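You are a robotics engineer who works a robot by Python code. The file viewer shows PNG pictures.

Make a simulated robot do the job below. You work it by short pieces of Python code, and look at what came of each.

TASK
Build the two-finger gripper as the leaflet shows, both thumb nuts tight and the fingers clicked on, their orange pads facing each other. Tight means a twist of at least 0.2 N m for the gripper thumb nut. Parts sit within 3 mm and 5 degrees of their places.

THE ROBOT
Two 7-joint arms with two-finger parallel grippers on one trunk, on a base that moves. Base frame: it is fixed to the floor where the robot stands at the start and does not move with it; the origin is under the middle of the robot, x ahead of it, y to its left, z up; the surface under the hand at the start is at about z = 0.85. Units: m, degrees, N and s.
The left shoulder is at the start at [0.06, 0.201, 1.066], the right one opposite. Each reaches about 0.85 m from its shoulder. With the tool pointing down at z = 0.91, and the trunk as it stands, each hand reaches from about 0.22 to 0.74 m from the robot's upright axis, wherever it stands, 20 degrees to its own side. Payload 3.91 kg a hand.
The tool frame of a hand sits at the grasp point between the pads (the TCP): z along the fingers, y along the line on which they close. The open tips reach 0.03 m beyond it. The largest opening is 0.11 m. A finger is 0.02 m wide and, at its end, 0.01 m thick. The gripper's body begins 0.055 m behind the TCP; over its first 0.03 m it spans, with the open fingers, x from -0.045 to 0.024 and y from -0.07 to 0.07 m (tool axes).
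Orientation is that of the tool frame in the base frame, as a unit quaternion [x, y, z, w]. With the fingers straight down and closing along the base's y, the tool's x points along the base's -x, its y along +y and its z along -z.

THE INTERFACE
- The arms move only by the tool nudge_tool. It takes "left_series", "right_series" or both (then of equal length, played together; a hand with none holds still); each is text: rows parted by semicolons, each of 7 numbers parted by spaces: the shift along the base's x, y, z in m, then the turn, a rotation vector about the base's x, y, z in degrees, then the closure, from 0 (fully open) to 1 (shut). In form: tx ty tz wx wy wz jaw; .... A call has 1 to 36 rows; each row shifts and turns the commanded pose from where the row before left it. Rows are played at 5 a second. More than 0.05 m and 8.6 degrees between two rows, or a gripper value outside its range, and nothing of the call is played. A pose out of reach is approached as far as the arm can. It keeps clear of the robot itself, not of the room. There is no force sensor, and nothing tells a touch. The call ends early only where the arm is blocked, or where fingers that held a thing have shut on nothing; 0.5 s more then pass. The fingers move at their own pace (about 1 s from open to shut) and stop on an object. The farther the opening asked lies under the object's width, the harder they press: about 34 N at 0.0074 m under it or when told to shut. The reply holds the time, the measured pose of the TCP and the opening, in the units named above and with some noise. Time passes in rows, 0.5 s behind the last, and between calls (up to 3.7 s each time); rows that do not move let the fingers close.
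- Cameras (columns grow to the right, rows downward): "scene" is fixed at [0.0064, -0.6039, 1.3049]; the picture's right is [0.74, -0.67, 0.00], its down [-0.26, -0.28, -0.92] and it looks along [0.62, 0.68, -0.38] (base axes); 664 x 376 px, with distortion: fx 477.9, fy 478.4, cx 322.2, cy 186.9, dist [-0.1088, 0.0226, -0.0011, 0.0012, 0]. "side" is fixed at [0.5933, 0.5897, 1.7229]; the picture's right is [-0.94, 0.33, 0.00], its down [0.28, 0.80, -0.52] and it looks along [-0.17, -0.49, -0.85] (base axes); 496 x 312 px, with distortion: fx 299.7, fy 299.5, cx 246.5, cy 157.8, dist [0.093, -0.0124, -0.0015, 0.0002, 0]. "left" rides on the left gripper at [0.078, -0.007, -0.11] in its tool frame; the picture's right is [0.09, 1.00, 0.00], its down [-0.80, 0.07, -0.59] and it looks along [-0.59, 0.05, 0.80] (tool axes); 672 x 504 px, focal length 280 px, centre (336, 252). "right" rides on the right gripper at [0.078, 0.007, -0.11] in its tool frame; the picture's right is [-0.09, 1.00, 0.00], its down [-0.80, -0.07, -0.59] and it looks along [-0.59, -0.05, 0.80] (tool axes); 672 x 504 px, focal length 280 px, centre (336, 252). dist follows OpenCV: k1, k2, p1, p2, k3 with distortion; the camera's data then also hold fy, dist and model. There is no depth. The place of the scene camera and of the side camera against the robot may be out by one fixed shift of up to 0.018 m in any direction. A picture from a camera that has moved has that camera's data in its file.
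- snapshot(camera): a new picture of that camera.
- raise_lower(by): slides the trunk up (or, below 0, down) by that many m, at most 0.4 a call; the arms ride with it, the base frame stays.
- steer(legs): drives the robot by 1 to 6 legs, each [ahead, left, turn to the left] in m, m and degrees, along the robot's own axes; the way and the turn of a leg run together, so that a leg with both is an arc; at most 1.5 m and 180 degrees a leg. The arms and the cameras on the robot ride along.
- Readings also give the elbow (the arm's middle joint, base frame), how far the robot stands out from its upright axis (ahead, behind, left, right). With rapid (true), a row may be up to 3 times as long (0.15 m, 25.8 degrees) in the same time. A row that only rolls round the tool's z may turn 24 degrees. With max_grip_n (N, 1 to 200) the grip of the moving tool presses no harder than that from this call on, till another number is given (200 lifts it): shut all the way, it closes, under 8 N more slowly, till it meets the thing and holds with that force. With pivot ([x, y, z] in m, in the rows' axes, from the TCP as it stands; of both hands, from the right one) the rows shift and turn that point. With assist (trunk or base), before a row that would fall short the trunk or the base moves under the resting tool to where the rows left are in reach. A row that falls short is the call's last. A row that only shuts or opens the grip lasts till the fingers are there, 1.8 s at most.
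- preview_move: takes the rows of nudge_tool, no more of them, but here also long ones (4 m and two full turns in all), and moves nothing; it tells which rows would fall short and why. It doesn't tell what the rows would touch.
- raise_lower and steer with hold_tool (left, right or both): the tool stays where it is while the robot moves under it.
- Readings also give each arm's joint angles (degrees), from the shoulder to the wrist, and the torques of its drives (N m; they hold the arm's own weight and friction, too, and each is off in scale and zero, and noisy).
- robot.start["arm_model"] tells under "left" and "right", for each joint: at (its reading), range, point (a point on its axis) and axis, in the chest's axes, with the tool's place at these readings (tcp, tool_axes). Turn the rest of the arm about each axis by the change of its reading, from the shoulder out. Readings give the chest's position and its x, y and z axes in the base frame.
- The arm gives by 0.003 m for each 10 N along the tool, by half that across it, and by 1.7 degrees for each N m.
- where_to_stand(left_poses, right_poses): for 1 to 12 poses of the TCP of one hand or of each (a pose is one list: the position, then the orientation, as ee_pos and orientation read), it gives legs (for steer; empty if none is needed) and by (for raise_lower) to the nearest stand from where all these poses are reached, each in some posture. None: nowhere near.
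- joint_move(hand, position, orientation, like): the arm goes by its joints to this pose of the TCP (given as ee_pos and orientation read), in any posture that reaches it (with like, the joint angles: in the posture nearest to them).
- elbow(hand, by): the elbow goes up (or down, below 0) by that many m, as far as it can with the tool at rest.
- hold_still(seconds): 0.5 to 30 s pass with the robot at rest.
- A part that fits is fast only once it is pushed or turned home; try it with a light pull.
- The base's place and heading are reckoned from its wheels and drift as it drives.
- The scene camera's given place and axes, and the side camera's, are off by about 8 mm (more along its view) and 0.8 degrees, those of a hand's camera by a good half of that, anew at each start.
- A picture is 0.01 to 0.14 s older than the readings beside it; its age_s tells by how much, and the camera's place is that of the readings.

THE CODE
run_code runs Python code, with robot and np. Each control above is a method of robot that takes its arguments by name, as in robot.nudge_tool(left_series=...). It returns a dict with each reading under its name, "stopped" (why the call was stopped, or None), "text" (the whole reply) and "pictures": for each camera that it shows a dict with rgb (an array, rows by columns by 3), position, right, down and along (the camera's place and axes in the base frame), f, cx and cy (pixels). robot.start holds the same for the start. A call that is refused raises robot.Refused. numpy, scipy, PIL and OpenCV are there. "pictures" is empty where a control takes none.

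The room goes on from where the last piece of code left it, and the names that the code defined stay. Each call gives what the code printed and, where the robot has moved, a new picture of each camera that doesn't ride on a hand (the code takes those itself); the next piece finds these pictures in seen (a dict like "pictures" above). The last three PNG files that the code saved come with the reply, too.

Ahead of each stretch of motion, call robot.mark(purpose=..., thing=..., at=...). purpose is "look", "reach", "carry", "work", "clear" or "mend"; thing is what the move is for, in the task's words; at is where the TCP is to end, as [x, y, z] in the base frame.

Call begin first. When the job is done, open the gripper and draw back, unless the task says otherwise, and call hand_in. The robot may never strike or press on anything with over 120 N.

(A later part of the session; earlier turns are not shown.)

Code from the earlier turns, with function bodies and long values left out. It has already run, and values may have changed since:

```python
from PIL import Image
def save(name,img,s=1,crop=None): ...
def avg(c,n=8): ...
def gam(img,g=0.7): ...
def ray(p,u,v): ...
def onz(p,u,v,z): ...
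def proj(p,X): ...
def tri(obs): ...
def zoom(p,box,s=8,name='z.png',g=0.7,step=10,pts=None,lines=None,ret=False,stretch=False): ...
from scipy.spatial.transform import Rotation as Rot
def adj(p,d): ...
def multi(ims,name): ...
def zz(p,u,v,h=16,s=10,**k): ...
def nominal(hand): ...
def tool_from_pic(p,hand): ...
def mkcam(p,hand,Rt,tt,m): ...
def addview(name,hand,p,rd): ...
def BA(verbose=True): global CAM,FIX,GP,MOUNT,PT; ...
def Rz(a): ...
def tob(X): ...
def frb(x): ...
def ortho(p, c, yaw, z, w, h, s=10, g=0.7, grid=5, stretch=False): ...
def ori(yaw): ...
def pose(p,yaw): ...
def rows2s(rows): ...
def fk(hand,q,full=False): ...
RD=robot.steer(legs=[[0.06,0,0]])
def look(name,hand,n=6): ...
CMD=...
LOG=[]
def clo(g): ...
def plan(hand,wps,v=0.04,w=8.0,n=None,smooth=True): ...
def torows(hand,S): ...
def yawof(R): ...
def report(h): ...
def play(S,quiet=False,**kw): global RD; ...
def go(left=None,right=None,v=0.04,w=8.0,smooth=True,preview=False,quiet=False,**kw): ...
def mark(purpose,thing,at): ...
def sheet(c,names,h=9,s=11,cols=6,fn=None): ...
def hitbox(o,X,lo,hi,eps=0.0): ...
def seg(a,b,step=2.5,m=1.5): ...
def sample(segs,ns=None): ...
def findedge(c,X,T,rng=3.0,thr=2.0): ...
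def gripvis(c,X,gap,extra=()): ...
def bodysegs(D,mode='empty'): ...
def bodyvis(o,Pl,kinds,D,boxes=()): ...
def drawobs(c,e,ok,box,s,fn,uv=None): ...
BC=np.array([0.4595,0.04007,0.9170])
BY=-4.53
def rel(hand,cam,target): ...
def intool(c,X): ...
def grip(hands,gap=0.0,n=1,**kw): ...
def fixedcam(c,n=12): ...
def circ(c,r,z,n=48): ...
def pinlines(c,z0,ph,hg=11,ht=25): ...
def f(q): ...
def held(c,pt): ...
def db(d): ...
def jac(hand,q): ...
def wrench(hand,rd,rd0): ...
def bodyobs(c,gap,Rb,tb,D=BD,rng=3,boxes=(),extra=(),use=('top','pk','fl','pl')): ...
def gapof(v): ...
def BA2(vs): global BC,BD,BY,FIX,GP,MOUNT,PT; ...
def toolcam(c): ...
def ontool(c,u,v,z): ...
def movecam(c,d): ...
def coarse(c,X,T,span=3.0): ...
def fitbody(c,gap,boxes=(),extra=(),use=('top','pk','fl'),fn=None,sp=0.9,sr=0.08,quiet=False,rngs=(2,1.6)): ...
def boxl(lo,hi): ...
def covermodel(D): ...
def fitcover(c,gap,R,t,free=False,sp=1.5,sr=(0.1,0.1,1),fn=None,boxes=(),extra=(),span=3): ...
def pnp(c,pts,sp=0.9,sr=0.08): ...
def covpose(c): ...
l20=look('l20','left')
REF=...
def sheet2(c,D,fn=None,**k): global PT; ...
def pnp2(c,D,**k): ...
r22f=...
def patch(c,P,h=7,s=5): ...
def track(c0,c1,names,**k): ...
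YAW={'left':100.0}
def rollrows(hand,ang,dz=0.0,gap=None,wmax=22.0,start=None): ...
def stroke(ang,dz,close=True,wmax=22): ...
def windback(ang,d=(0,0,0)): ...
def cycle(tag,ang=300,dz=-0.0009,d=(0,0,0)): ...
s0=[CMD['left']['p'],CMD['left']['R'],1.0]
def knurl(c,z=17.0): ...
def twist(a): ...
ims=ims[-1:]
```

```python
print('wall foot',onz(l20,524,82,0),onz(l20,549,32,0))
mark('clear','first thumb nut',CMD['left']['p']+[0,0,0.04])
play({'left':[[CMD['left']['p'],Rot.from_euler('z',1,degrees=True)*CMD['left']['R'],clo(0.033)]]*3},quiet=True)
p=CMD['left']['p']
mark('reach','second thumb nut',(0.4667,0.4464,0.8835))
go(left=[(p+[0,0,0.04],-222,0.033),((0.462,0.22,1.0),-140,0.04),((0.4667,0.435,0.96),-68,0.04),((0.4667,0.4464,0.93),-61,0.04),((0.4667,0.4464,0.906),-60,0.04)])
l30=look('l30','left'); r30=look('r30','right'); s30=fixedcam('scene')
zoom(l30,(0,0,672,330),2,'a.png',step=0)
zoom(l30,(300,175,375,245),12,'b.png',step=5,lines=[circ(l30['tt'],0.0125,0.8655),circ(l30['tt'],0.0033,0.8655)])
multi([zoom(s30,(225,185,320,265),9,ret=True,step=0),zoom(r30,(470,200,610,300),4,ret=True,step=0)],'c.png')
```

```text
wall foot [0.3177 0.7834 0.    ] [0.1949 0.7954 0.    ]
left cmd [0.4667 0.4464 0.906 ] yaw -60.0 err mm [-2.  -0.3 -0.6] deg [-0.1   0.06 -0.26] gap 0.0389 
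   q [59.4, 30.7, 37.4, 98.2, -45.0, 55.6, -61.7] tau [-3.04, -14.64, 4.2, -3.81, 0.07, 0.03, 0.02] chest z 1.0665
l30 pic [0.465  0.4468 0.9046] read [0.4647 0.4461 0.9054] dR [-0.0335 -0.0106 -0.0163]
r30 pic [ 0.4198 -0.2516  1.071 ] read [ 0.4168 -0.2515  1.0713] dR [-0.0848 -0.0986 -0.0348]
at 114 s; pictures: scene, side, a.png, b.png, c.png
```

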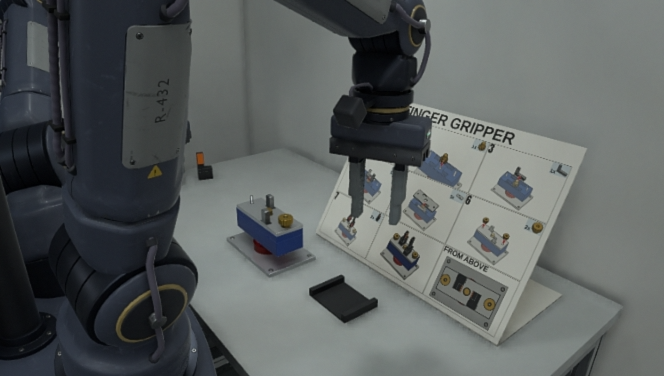

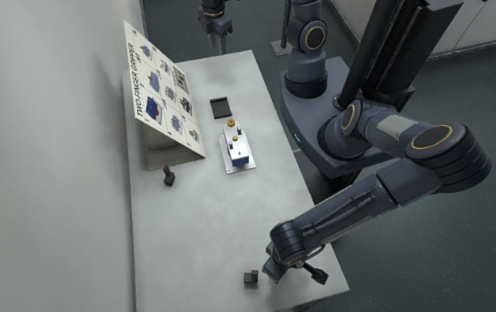

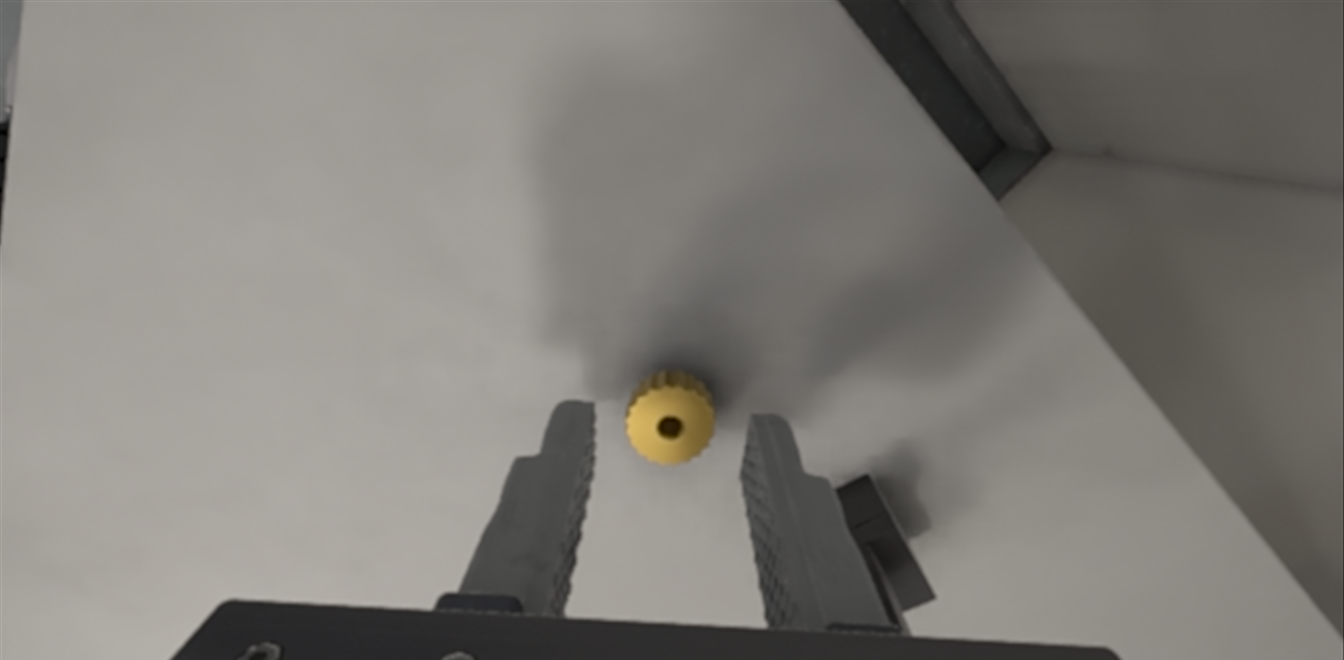

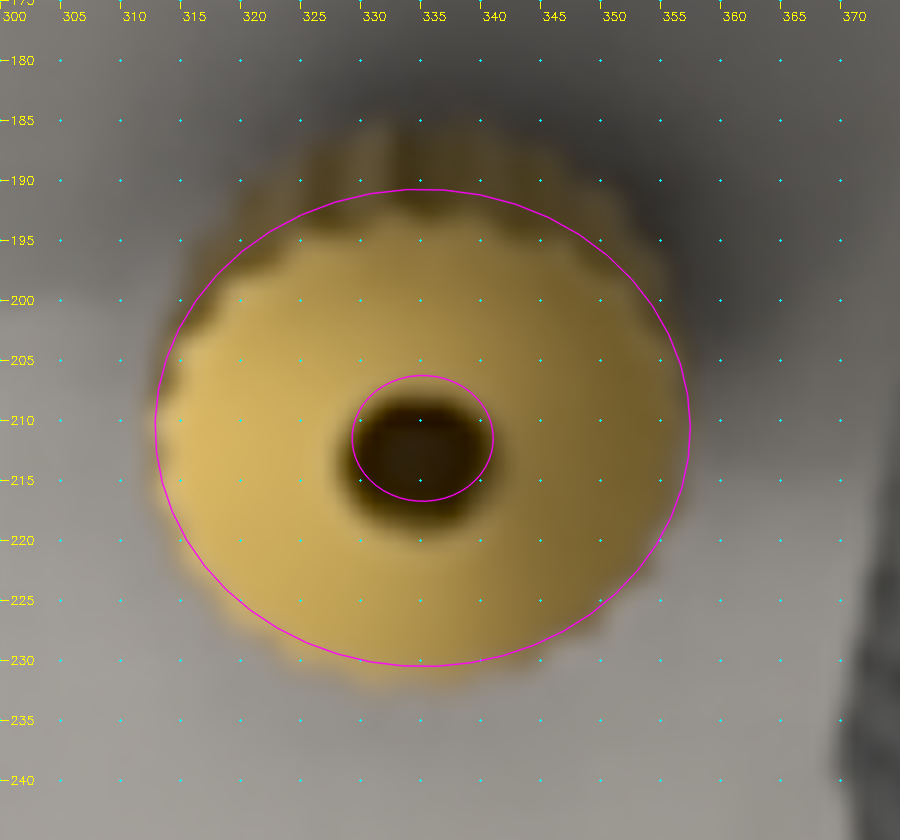

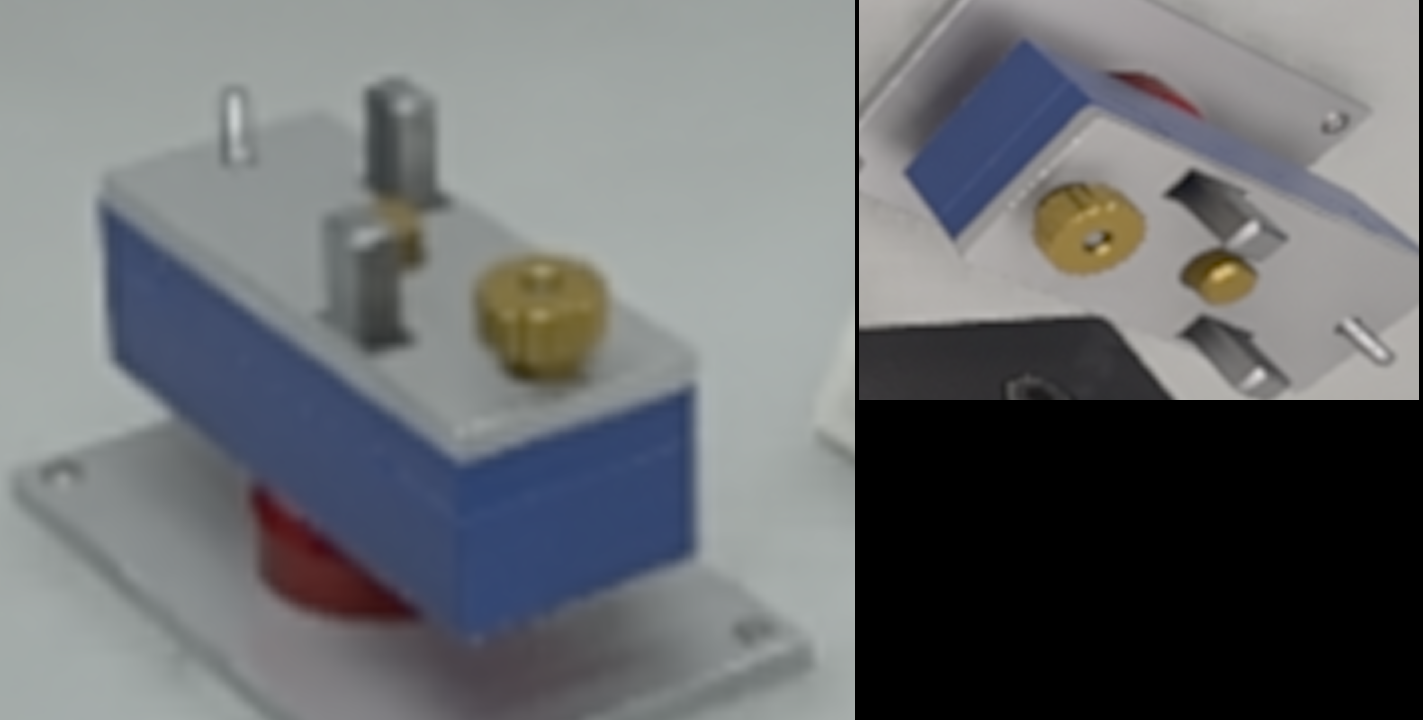

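```python
X=onz(l30,334.9,213.6,0.8655); print(X,intool(l30,X))
go(left=[(rel('left',l30,(X[0],X[1],0.8835)),None,0.034)],v=0.008)
l31=look('l31','left')
zoom(l31,(295,185,375,260),12,'b.png',step=5,lines=[circ(l31['tt'],0.0125,0.8657),circ(l31['tt'],0.0033,0.8657)])
```

```text
[0.4655 0.4453 0.8655] [-1.2521  0.0164 39.5078]
left cmd [0.4673 0.4452 0.8845] yaw -60.0 err mm [-2.   0.7 -0.9] deg [-0.24  0.27  0.35] gap 0.035 
   q [59.3, 33.6, 36.9, 98.4, -47.9, 53.9, -59.1] tau [-3.79, -14.56, 4.16, -3.66, 0.04, 0.02, 0.08] chest z 1.0667
l31 pic [0.4664 0.4465 0.8841] read [0.4653 0.4459 0.8836] dR [ 0.0179 -0.0775  0.0097]
at 116 s; pictures: scene, side, b.png
```

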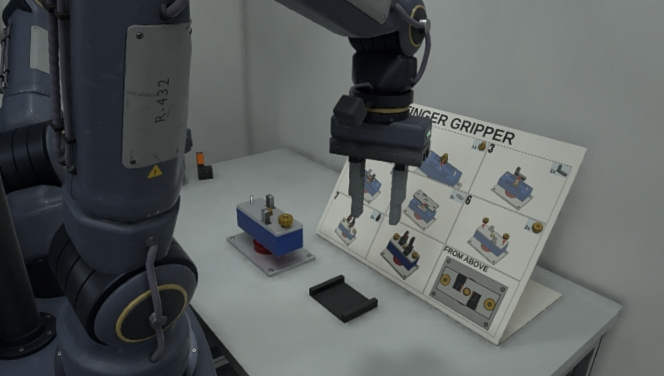

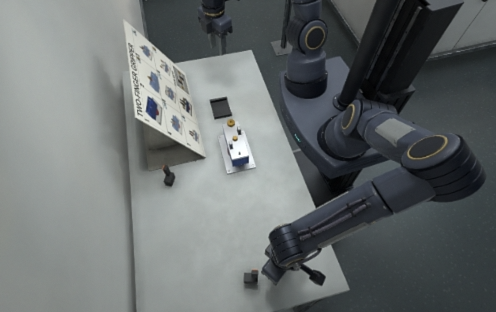

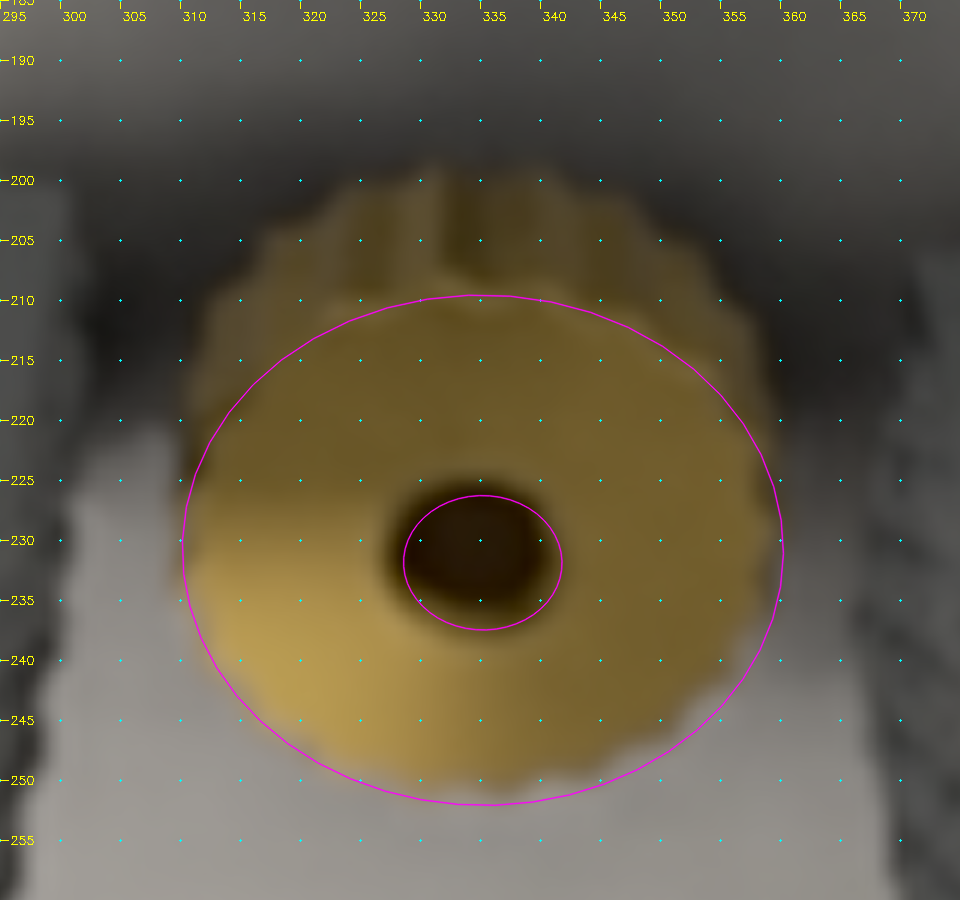

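```python
grip(['left'],0.0)
p=CMD['left']['p']; tN=frb((0,58.75,59.5))+[-0.0007,0.0009,0]
wp=[(p+[0,0,0.07],-48,None),((0.465,0.27,1.0),35,None),(tN+[0,0,0.022],110,None),(tN,110,None)]
if 0.022<RD['left_finger_gap']<0.027:
    mark('carry','second thumb nut onto the left stud',tN)
    go(left=wp); YAW['left']=110.
    print([l for l in RD['text'].split('\n') if 'allow' in l])
    l32=look('l32','left'); r32=look('r32','right'); s32=fixedcam('scene')
    zoom(l32,(150,0,520,330),3,'a.png',step=0)
    ex={'nutA':(0,-58.75,22),'knob':(0,0,15),'hole':(0,58.75,5),'nut':(0,58.75,59.5-17.8)}
    Image.fromarray(np.vstack([sheet2(l32,{**REF,**ex}),sheet2(r32,{k:v for k,v in {**REF,**ex}.items() if k[-2:]!='fl' and k!='hole'})])).save('b.png')
```

```text
left cmd [0.4673 0.4452 0.8845] yaw -60.0 err mm [-1.5  0.3 -0.8] deg [-0.24  0.27  0.35] gap 0.0246 
   q [59.3, 33.6, 37.0, 98.4, -47.9, 53.9, -59.1] tau [-3.18, -14.44, 4.17, -3.68, 0.07, 0.07, 0.02] chest z 1.0667
left cmd [0.4628 0.0995 0.9771] yaw 110.0 err mm [ 0.5 -3.3  1.1] deg [0.16 0.03 0.04] gap 0.0246 
   q [-3.6, 28.9, 23.2, 109.3, -34.9, 58.3, 157.6] tau [-3.47, -11.23, 3.29, -5.08, 0.11, 0.02, -0.01] chest z 1.0657
["left joints allow a turn about the tool's z of: [360.0, -100.0]"]
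l32 pic [0.4626 0.0988 0.9771] read [0.4633 0.0962 0.9782] dR [-0.0217  0.0409  0.1179]
r32 pic [ 0.419  -0.2541  1.0712] read [ 0.4181 -0.2532  1.0696] dR [-0.0828 -0.1177 -0.0741]
at 123 s; pictures: scene, side, a.png, b.png
```

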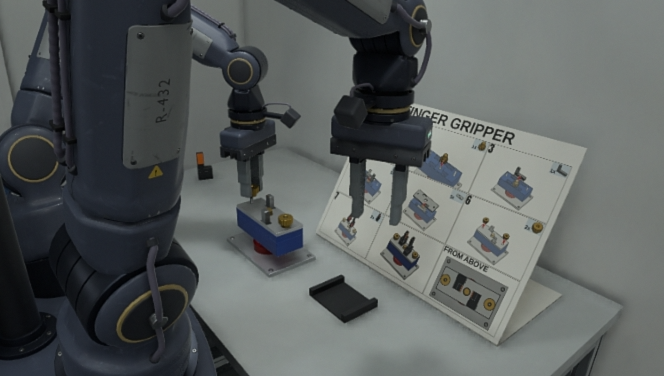

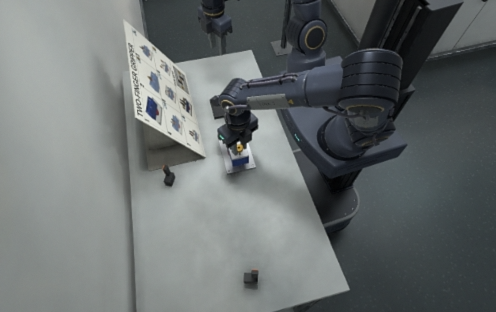

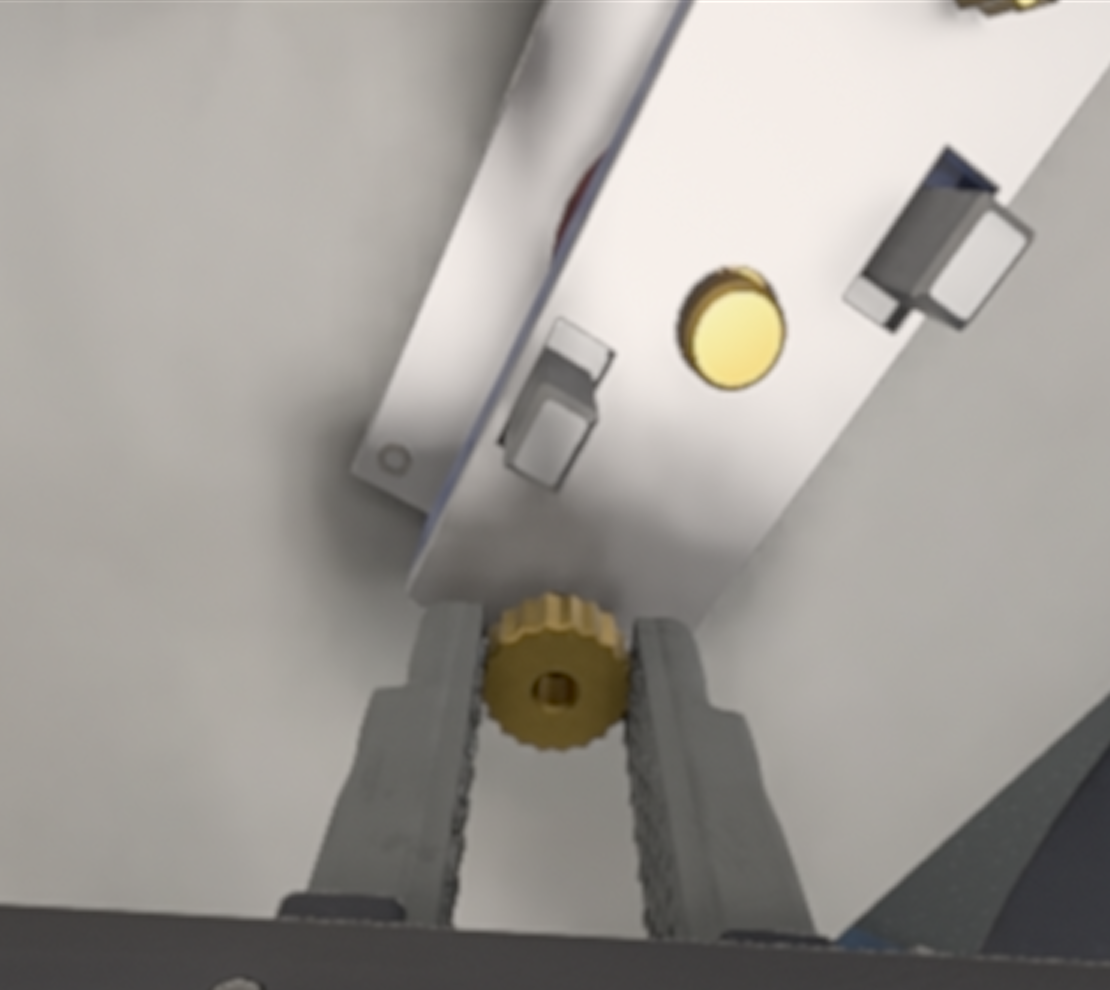

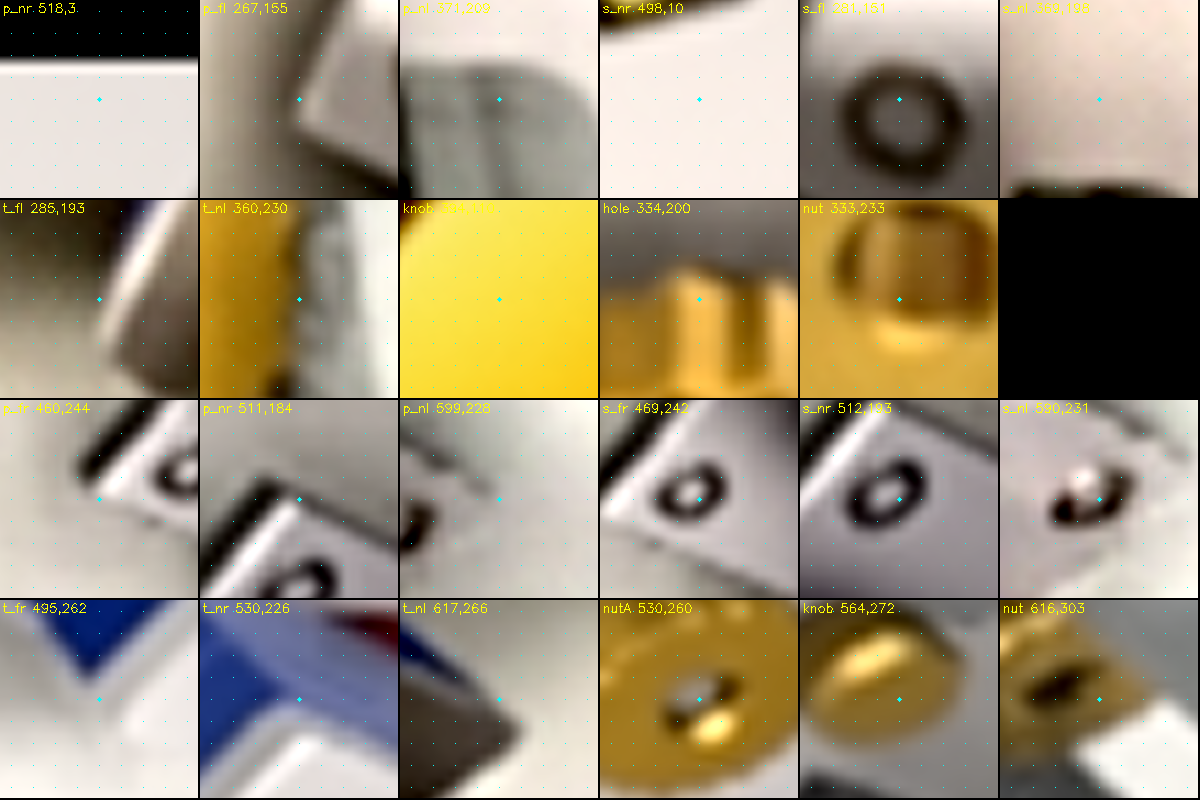

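```python
COVB=[((14,16,0),(26,32,23)),((-26,-32,0),(-14,-16,23)),((-8,-8,0),(8,8,11)),((-13,-72,0),(13,-46,18)),((-4,55,0),(4,63,17))]
NUTX=[((-.014,-.014,.016),(.014,.014,.036))]
def covcam(c,gap,boxes=COVB,extra=(),fn=None,zc=5.0):
    t0=frb((0,0,zc)); R,t,_=fitcover(c,gap,Rz(BY),t0,sp=1.0,sr=(0.08,0.08,0.3),boxes=boxes,extra=extra,fn=fn)
    Q=Rz(BY)@R.T; q=dict(c)
    for k in('right','down','along','Rt'): q[k]=Q@c[k]
    for k in('position','tt'): q[k]=Q@(c[k]-t)+t0
    print('  tcp',np.round(tob(q['tt']),2),'yaw %.2f'%(yawof(Rot.from_matrix(q['Rt']))-BY)); return q
l32c=covcam(l32,0.025,extra=NUTX,fn='a.png')
REF['knob']=(0,0,15)
l32f=pnp2(l32,dict(p_fl=(266.8,157),s_fl=(281.4,153.1),knob=(394.7,113)))
r32f=track(r22f,r32,['p_fr','p_nr','s_fr','s_nr','s_nl','t_fr'])
for c in(l32c,l32f):
    X,e=tri([(c,335.1,230.2),(r32f,612.3,301.7)]); print(tob(X),e,intool(c,X),tob(onz(c,335.1,230.2,c['tt'][2]-0.018)))
print('stud in r30',tob(onz(track(r22f,r30,['p_fr','p_nr','s_fr','s_nr','s_nl','t_fr']),470+(1383-859)/4,200+355/4,BC[2]+0.0216)))
zoom(l32,(295,185,375,260),12,'b.png',step=5,lines=[circ(l32['tt'],0.0125,l32['tt'][2]-0.018),circ(l32['tt'],0.0033,l32['tt'][2]-0.018)])
Ls=[frb(np.array([(0,58.75,0),(0,58.75,60)]))]
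multi([zoom(r32f,(580,265,635,320),9,ret=True,step=0,lines=Ls),zoom(s32,(238,180,266,208),17.6,ret=True,step=0,lines=Ls)],'c.png')
```

```text
cover n 65 d [-0.83  0.02  1.25  0.02  0.   -0.03] med px 0.26
  tcp [ 0.39 57.64 58.77] yaw 114.67
pnp d [ 0.74 -0.86 -0.83 -0.05 -0.02 -0.04] res [ 0.4 -0.5 -0.5 -0.2  0.   0.3]
pnp d [ 0.19  0.77  0.58  0.02 -0.01  0.02] res [-0.1 -0.1 -0.2  0.2  0.1 -0.1  0.   0.1  0.  -0.2  0.3  0.2]
[ 1.1276 56.2722 41.4036] [7.04741343124974e-05, 7.047413431239766e-05] [ 1.5974 -0.1007 17.3607] [ 0.8712 56.6694 40.768 ]
[ 1.0296 55.5039 41.7835] [2.47270882210205e-05, 2.472708822090721e-05] [ 1.4563 -0.0482 17.4312] [ 0.8802 55.795  41.2173]
pnp d [ 0.46 -0.23 -0.09 -0.03 -0.02 -0.  ] res [-0.4 -0.  -0.4  0.3  0.1 -0.1  0.2 -0.1 -0.  -0.2  0.4  0.2]
stud in r30 [-0.8926 56.9296 21.6   ]
at 123 s; pictures: a.png, b.png, c.png
```

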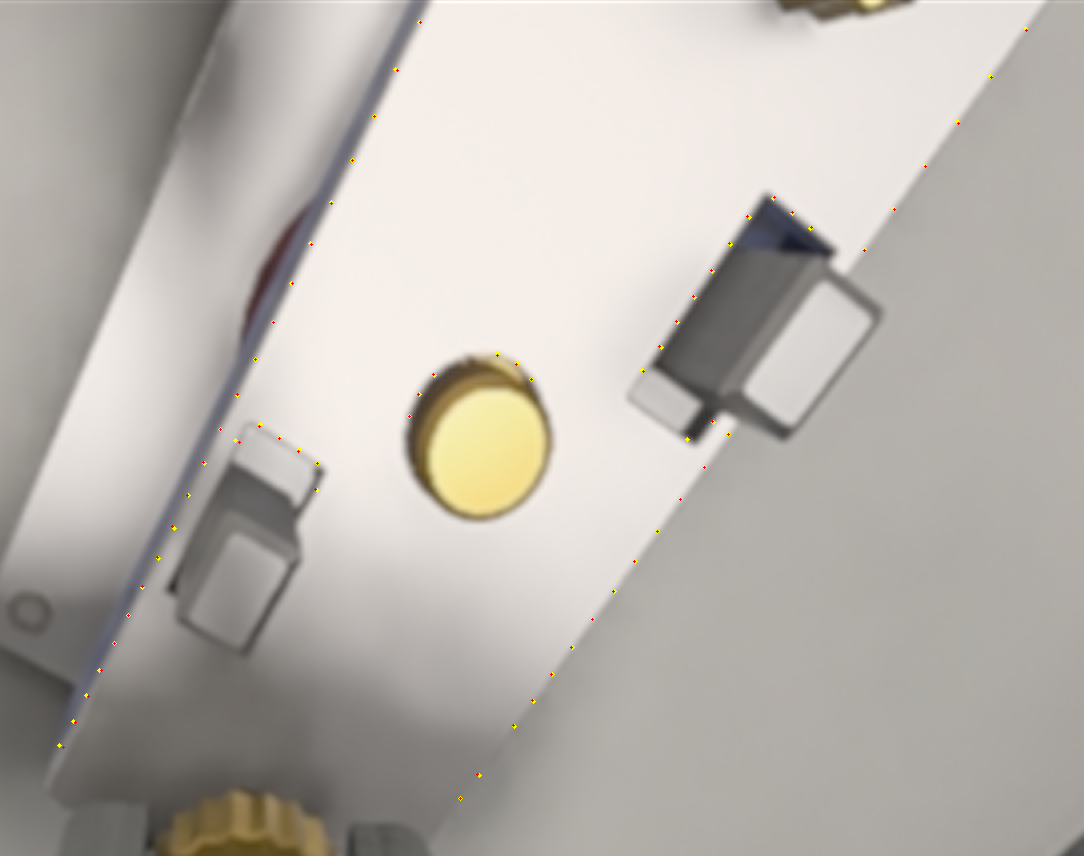

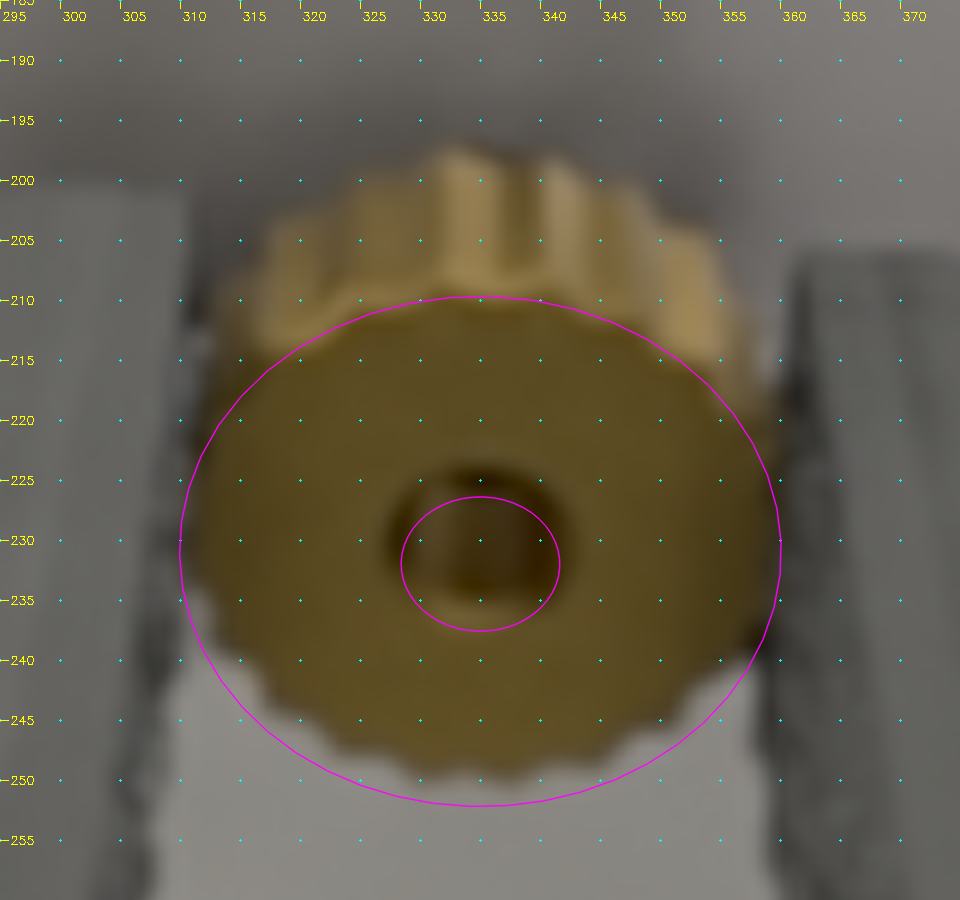

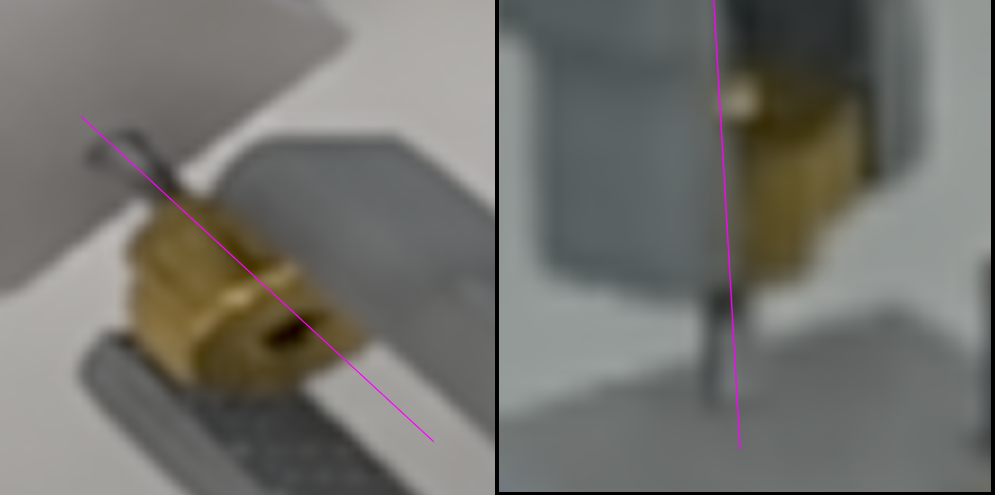

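```python
NUT_T=np.array([1.2,-0.05,17.8])
REF['slotA']=(19.3,12.6,5);REF['slotB']=(-19.3,-12.6,5)
ref=LOG[-1]['rd']
go(left=[(CMD['left']['p']+db((-0.95,2.6,-1.3)),None,None)],v=0.0015)
def nutpose(tag):
    c=look(tag,'left'); a=covcam(c,0.025,extra=NUTX); b=track(l32f,c,['p_fl','s_fl','knob','slotA','slotB'])
    A,B=held(a,NUT_T+[0,0,17]),held(b,NUT_T+[0,0,17]); print('nut bottom',A,B); return (A+B)/2
q=nutpose('l33'); print('force',wrench('left',LOG[-1]['rd'],ref))
```

```text
left cmd [0.462  0.1022 0.9758] yaw 110.0 err mm [ 1.8 -1.3  1.5] deg [-0.  -0.   0.2] gap 0.0246 
   q [-3.1, 28.8, 23.0, 109.6, -35.0, 57.9, 157.2] tau [-3.22, -11.05, 3.11, -4.52, 0.0, 0.04, 0.01] chest z 1.0657
l33 pic [0.4634 0.1013 0.9763] read [0.4638 0.1009 0.9773] dR [ 0.0488 -0.0149 -0.1241]
cover n 60 d [-0.12  0.79  2.39  0.01 -0.    0.03] med px 0.25
  tcp [ 0.14 60.49 56.76] yaw 114.65
pnp d [ 0.23 -1.14 -1.23 -0.02  0.   -0.01] res [ 0.1 -0.2  0.2  0.1  0.2  0.2 -0.  -0.2 -0.3 -0. ]
nut bottom [ 0.6891 59.4225 21.9624] [ 0.7985 59.0705 23.131 ]
force [ 0.62 -0.31  1.47 -0.04  0.2  -0.02]
at 124 s; pictures: scene, side
```

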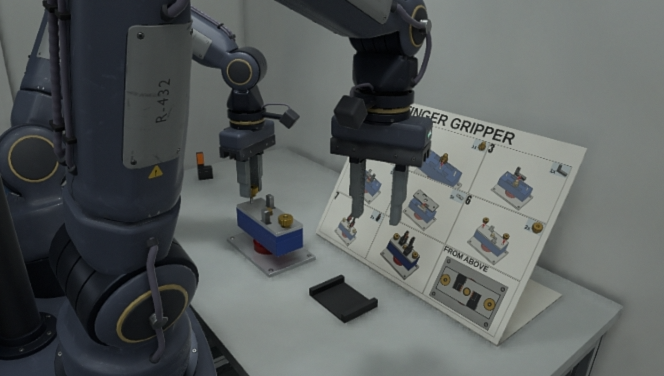

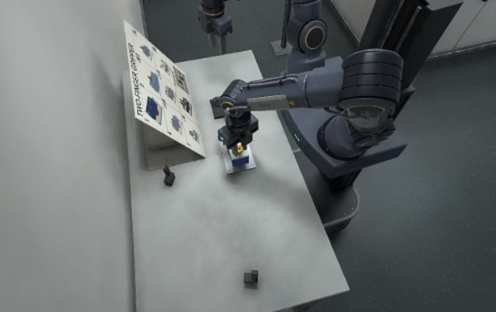

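```python
p=CMD['left']['p']
go(left=[(p+db((-0.6,-0.4,-0.5)),None,None),(p+db((-0.6,-0.4,-6)),None,None)],v=0.0015)
F=wrench('left',LOG[-1]['rd'],ref); print('force',F); q=nutpose('l34')
if F[2]<4:
    go(left=[(p+db((-0.6,-0.4,-13)),None,None)],v=0.002)
    F=wrench('left',LOG[-1]['rd'],ref); print('force',F); q=nutpose('l35')
```

```text
left cmd [0.4614 0.1018 0.9698] yaw 110.0 err mm [ 0.5 -1.3 -0.9] deg [0.16 0.03 0.2 ] gap 0.0246 
   q [-3.3, 29.3, 22.6, 110.2, -35.6, 56.9, 157.8] tau [-4.26, -10.33, 3.02, -4.45, -0.02, 0.04, 0.07] chest z 1.0657
force [ 0.34  1.27  2.61 -0.39  0.19 -0.08]
l34 pic [0.4619 0.0998 0.9699] read [0.4619 0.1005 0.9689] dR [-0.0968  0.0677  0.0153]
cover n 63 d [-0.78 -0.36  0.75  0.02  0.    0.14] med px 0.23
  tcp [-0.79 60.58 51.04] yaw 114.62
pnp d [ 0.71 -0.53 -0.05 -0.03 -0.02 -0.02] res [ 0.1 -0.2 -0.2 -0.1  0.2  0.3 -0.2 -0.1 -0.  -0. ]
nut bottom [-0.2885 59.5648 16.235 ] [-0.4189 58.6543 16.9526]
left cmd [0.4614 0.1018 0.9628] yaw 110.0 err mm [ 1.2 -0.9  2.6] deg [-0.07 -0.09  0.04] gap 0.0245 
   q [-3.2, 29.7, 22.2, 110.6, -36.0, 55.8, 157.9] tau [-3.08, -8.33, 1.4, -3.0, -0.15, 0.43, 0.09] chest z 1.0658
force [ 0.44 -0.54  8.81 -0.42  0.1  -0.1 ]
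l35 pic [0.4625 0.101  0.9645] read [0.4626 0.1009 0.9654] dR [ 0.0467 -0.0976  0.0345]
cover n 61 d [-0.39  0.56  0.88  0.02  0.   -0.01] med px 0.26
  tcp [-0.67 60.5  46.42] yaw 114.62
pnp d [ 0.23 -1.49 -0.35 -0.02  0.   -0.  ] res [ 0.1 -0.1 -0.  -0.1  0.2  0.2 -0.2 -0.1 -0.1 -0.1]
nut bottom [-0.0326 59.3956 11.627 ] [-0.1021 58.4398 12.1722]
at 127 s; pictures: scene, side
```

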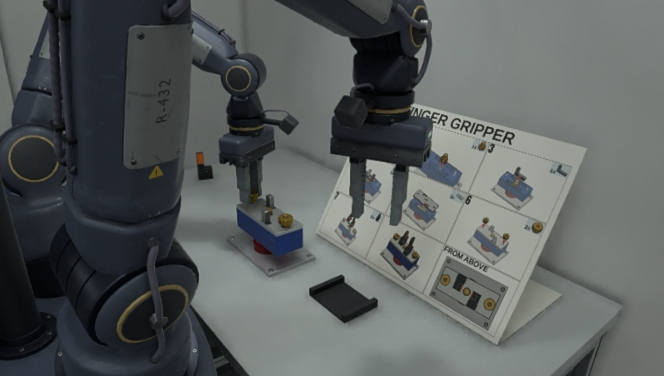

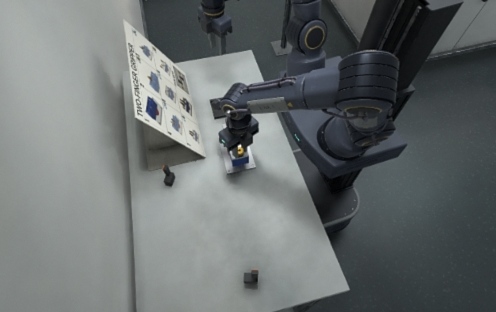

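```python
mark('work','second thumb nut: screw it down',frb((0,58.75,40)))
e=np.array([1.2,0,0])/1000; c0=CMD['left']['p']+CMD['left']['R'].apply(e)
S=[[c0-s[1].apply(e),s[1],1.0] for s in rollrows('left',-320)]
print(robot.preview_move(left_series=rows2s(torows('left',S)))['text'])
try: st=play({'left':S},max_grip_n=20)
except robot.Refused as ex_:
    print(ex_); st='refused'
if not st:
    YAW['left']-=320
    b1=look('m1b','left')
    windback(320,(c0-CMD['left']['p'])@Rz(BY)*1000)
    a2=look('m2a','left'); covcam(a2,0.032,extra=NUTX); print(tob(track(l32f,a2,['p_fl','s_fl','knob','slotA','slotB'])['tt']))
    multi([zoom(c,(305,195,365,260),7,ret=True,step=5) for c in(CAM['l35'],b1,a2)],'a.png')
```

```text
every row is in reach
left cmd [0.4608 0.1013 0.9628] yaw 150.0 err mm [ 0.4 -2.2  2.1] deg [-0.17 -0.19  0.2 ] gap 0.0243 
   q [30.0, 57.1, 75.9, 110.8, -68.5, 86.2, -137.5] tau [-3.24, -11.32, 4.81, -1.36, 0.2, 0.45, 0.0] chest z 1.0662
m1b pic [0.4611 0.0999 0.9642] read [0.4612 0.0991 0.9649] dR [ 0.111   0.1262 -0.0978]
left cmd [0.4618 0.1007 0.9628] yaw 110.0 err mm [ 0.7  0.9 -0.5] deg [-0.03  0.16  0.36] gap 0.0323 
   q [-3.5, 30.0, 21.5, 110.5, -35.9, 55.6, 157.8] tau [-4.1, -10.37, 2.97, -4.38, -0.01, -0.13, 0.05] chest z 1.0676
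m2a pic [0.4624 0.1012 0.9622] read [0.4625 0.1016 0.9623] dR [-0.0752  0.0093 -0.0663]
cover n 60 d [-1.68 -0.21  0.77  0.01 -0.    0.13] med px 0.29
  tcp [ 0.6  61.8  43.85] yaw 114.75
pnp d [ 1.59 -0.49 -0.09 -0.02 -0.03 -0.03] res [-0.1 -0.4 -0.1  0.1  0.1  0.3 -0.  -0.2 -0.1 -0. ]
[ 0.4216 61.0895 44.5359]
at 135 s; pictures: scene, side, a.png
```

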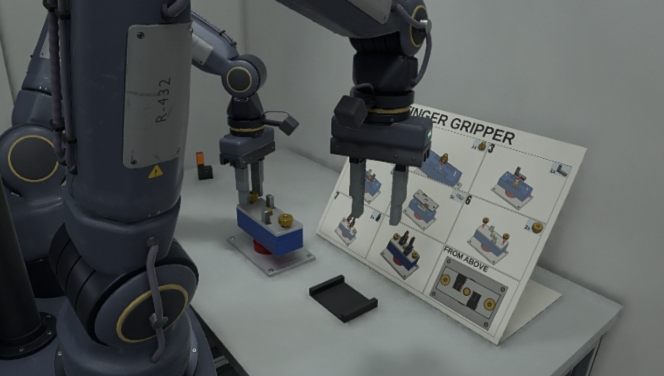

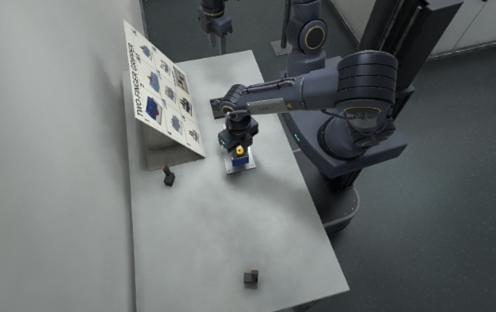

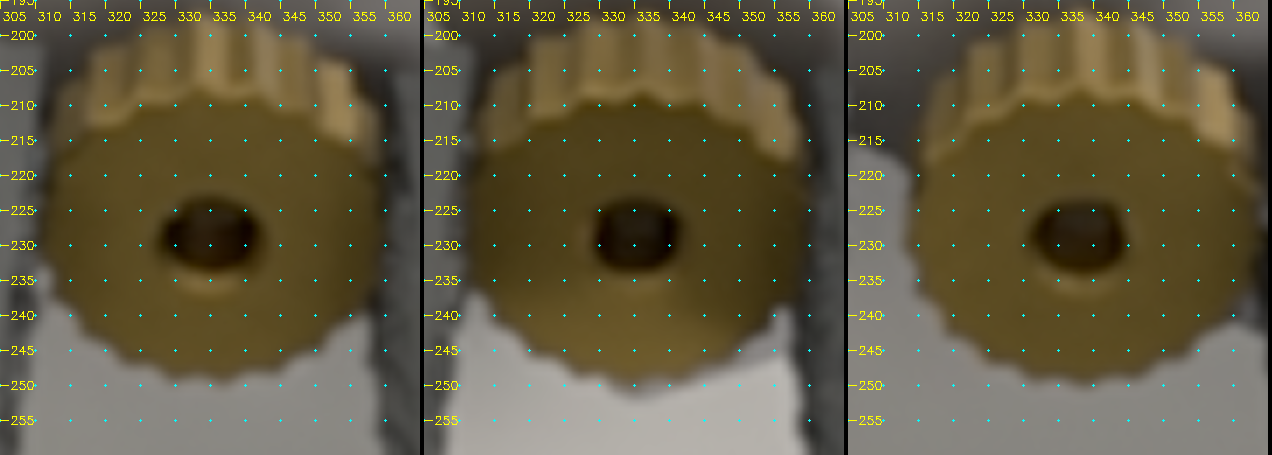

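```python
def stroke(ang,dz,d=None,close=True,wmax=22):
    pre=[]; p=CMD['left']['p'];R=CMD['left']['R']
    if d is not None: p=p+db(d); pre=[[p,R,CMD['left']['c']]]*2
    s0=[p,R,1.0]
    if close: pre=pre+[s0]
    st=play({'left':pre+rollrows('left',ang,dz,start=s0,wmax=wmax)}); YAW['left']+=ang; return st
def handoff(tag):
    c=look(tag,'left'); f=track(l32f,c,['p_fl','s_fl','knob','slotA','slotB']); t=tob(f['tt']); print('tcp',t); return f,t
stroke(-320,-0.0010,(-0.4,-2.0,0))
b2=look('m2b','left')
windback(320)
a3,t=handoff('m3a'); r3_=look('m3r','right')
multi([zoom(c,(322,218,350,246),12,ret=True,step=5,stretch=True,g=0.5) for c in(CAM['l35'],a2,b2,a3)],'a.png')
zoom(r3_,(580,265,635,320),9,'b.png',step=5)
```

```text
left cmd [0.4612 0.0987 0.9618] yaw 150.0 err mm [ 1.4 -0.5 -0. ] deg [-0.31 -0.27 -0.27] gap 0.0241 
   q [29.8, 57.7, 75.6, 110.9, -69.2, 86.0, -137.4] tau [-4.61, -12.82, 6.38, -1.19, 0.84, 0.5, -0.02] chest z 1.0662
m2b pic [0.4624 0.0999 0.9617] read [0.4626 0.0982 0.9618] dR [ 0.1404 -0.0061  0.178 ]
left cmd [0.4612 0.0987 0.9618] yaw 110.0 err mm [ 1.5 -0.5 -0.3] deg [-0.06  0.32  0.11] gap 0.0322 
   q [-3.2, 30.6, 22.4, 110.3, -36.3, 55.8, 158.4] tau [-4.5, -11.29, 3.64, -4.28, 0.14, 0.05, 0.04] chest z 1.0668
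m3a pic [0.4626 0.0984 0.9607] read [0.4627 0.0982 0.9615] dR [-0.0152 -0.0344 -0.0492]
pnp d [ 1.13 -0.2  -0.56  0.01  0.    0.03] res [ 0.2  0.1  0.   0.1  0.1  0.1 -0.2 -0.1 -0.1 -0.2]
tcp [ 0.369  58.2708 42.9172]
m3r pic [ 0.4191 -0.254   1.0711] read [ 0.4182 -0.2532  1.0696] dR [-0.0831 -0.109  -0.0721]
at 145 s; pictures: scene, side, a.png, b.png
```

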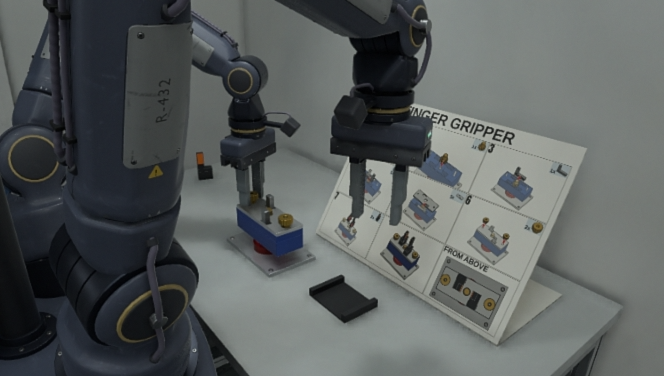

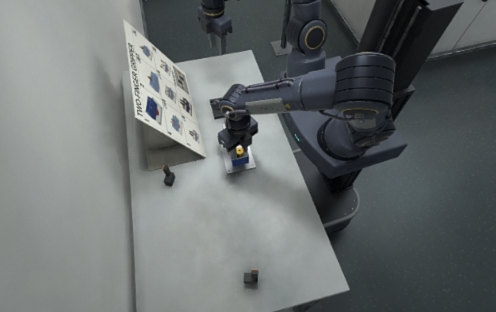

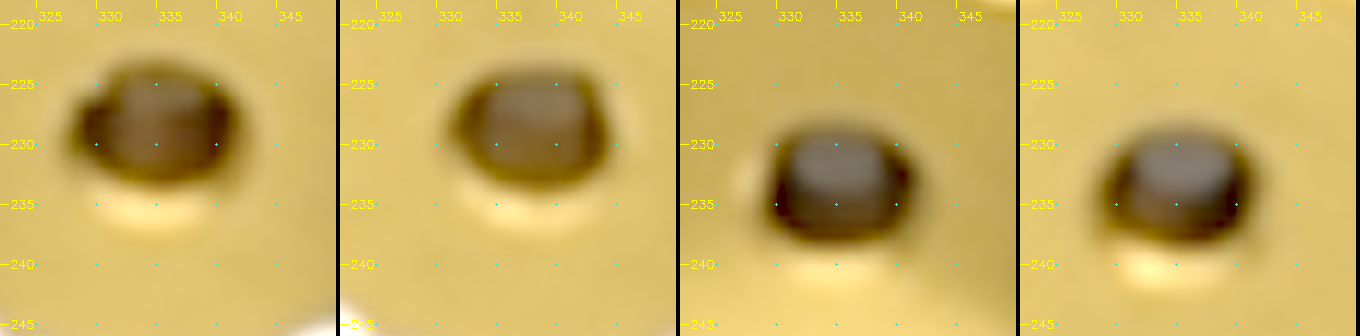

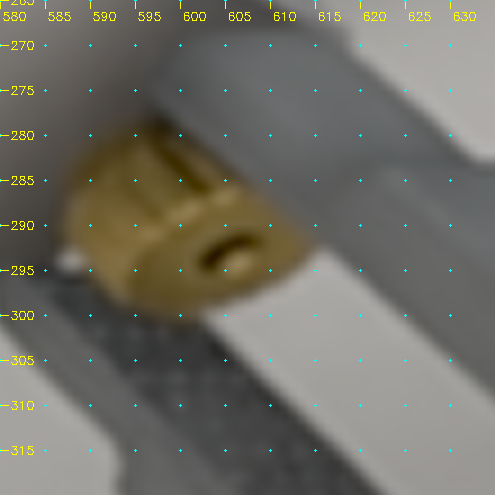

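```python
ims=[]
for k in(3,4):
    st=stroke(-320,-0.0010)
    ims.append(look('m%db'%k,'left'))
    if st or abs(RD['left_joint torques'][6]-0.03)>0.13: break
    if windback(320,(0,0.2,0)): break
    a,t=handoff('m%da'%(k+1)); ims.append(a)
    if np.hypot(t[0],t[1]-58.75)>1.6: break
multi([zoom(c,(322,218,350,246),12,ret=True,step=5,stretch=True,g=0.5) for c in ims],'a.png')
```

```text
left cmd [0.4612 0.0987 0.9608] yaw 150.0 err mm [ 1.4 -0.6  0.5] deg [ 0.08 -0.14 -0.27] gap 0.0243 
   q [29.7, 58.1, 75.8, 110.7, -69.6, 86.6, -137.3] tau [-4.18, -11.01, 5.42, -1.57, 0.37, -0.01, 0.09] chest z 1.0665
m3b pic [0.4625 0.0993 0.9598] read [0.4626 0.0981 0.9613] dR [-0.0888 -0.039   0.1604]
left cmd [0.4613 0.0989 0.9608] yaw 110.0 err mm [ 0.3 -0.3 -1.1] deg [-0.07 -0.09  0.27] gap 0.0324 
   q [-2.6, 30.7, 23.0, 110.8, -37.1, 55.4, 159.3] tau [-4.17, -11.25, 3.26, -4.25, 0.06, -0.13, 0.02] chest z 1.067
m4a pic [0.4614 0.0987 0.9595] read [0.4616 0.0986 0.9597] dR [ 0.0633  0.0784 -0.0196]
pnp d [ 1.48 -0.58 -0.64 -0.01 -0.01  0.01] res [ 0.1 -0.2  0.   0.1  0.1  0.1 -0.2 -0.  -0.1 -0.2]
tcp [-0.457  58.1823 41.3482]
left cmd [0.4613 0.0989 0.9598] yaw 150.0 err mm [ 1.2  0.2 -1.3] deg [-0.08  0.14 -0.13] gap 0.0245 
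   q [29.8, 58.6, 75.7, 110.6, -69.7, 86.6, -137.2] tau [-4.65, -12.11, 5.92, -1.97, 0.32, 0.15, 0.05] chest z 1.067
m4b pic [0.463  0.0993 0.9586] read [0.4625 0.0991 0.9585] dR [ 0.1265 -0.0834  0.0551]
left cmd [0.4613 0.0991 0.9598] yaw 110.0 err mm [ 1.3  0.6 -1.5] deg [-0.19  0.13  0.2 ] gap 0.0326 
   q [-2.5, 30.8, 23.0, 110.7, -37.1, 55.4, 159.0] tau [-3.89, -10.82, 3.64, -4.7, -0.03, 0.03, 0.0] chest z 1.0634
m5a pic [0.4628 0.1003 0.9571] read [0.4626 0.0997 0.9583] dR [-0.0119 -0.0896  0.0374]
pnp d [ 0.69 -1.52 -0.45 -0.01 -0.01  0.  ] res [ 0.1 -0.  -0.1 -0.1  0.2  0.1 -0.1 -0.  -0.2 -0.1]
tcp [-0.0751 58.5868 39.6327]
at 164 s; pictures: scene, side, a.png
```

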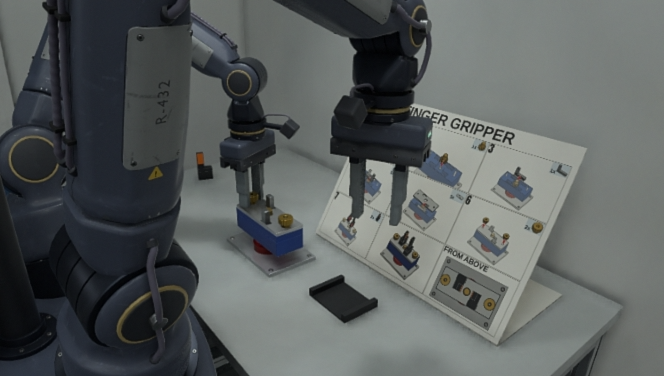

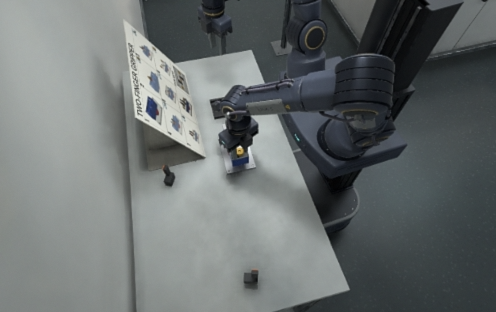

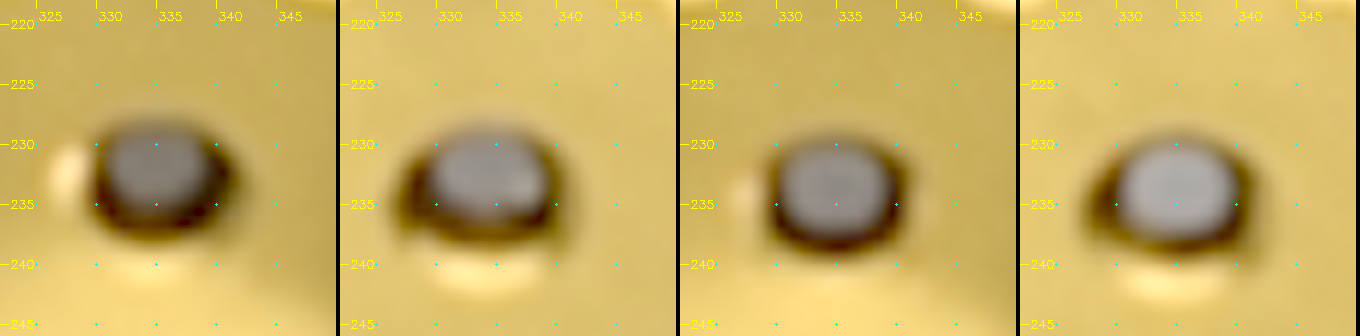

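```python
mark('work','second thumb nut: tighten',CMD['left']['p'])
s0=[CMD['left']['p'],CMD['left']['R'],1.0]
play({'left':[s0]+rollrows('left',-190,-0.0004,start=s0)},max_grip_n=200); YAW['left']-=190
ims=[look('m5b','left')]
while YAW['left']>-200 and RD['left_joint torques'][6]>-0.07:
    play({'left':rollrows('left',-25,-0.00007,wmax=8)},quiet=True); YAW['left']-=25
    print(YAW,RD['left_joint torques'],RD['left_finger_gap'],RD['left_joint angles'][6])
    ims.append(look('m5c','left'))
    if RD['left_finger_gap']>0.0246: break
report('left')
multi([zoom(c,(310,198,360,245),4,ret=True,step=5) for c in ims],'a.png')
multi([zoom(c,(322,218,350,246),12,ret=True,step=5,stretch=True,g=0.5) for c in(CAM['n5a'],CAM['n5e2'],ims[-1])],'b.png')
```

```text
left cmd [0.4613 0.0991 0.9594] yaw -80.0 err mm [ 1.2  1.1 -0.6] deg [0.32 0.03 0.07] gap 0.0246 
   q [22.0, 44.1, 58.4, 110.8, -58.1, 71.5, -14.5] tau [-4.33, -12.4, 5.73, -2.65, 0.43, 0.13, 0.1] chest z 1.0657
m5b pic [0.4616 0.0999 0.9585] read [0.4625 0.1002 0.9588] dR [-0.1218 -0.0573  0.1156]
{'left': -105.0} [-5.24, -11.59, 5.72, -2.59, 0.27, 0.33, -0.21] 0.0252 -37.4
m5c pic [0.4618 0.0991 0.9589] read [0.461  0.0989 0.9579] dR [0.0822 0.0528 0.0369]
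left cmd [0.4613 0.0991 0.9593] yaw -105.0 err mm [-0.3 -0.2 -1.4] deg [-0.07  0.09  0.62] gap 0.0252 
   q [24.1, 46.7, 62.3, 110.6, -60.3, 74.3, -37.4] tau [-5.24, -11.59, 5.72, -2.59, 0.27, 0.33, -0.21] chest z 1.0653
at 168 s; pictures: scene, side, a.png, b.png
```

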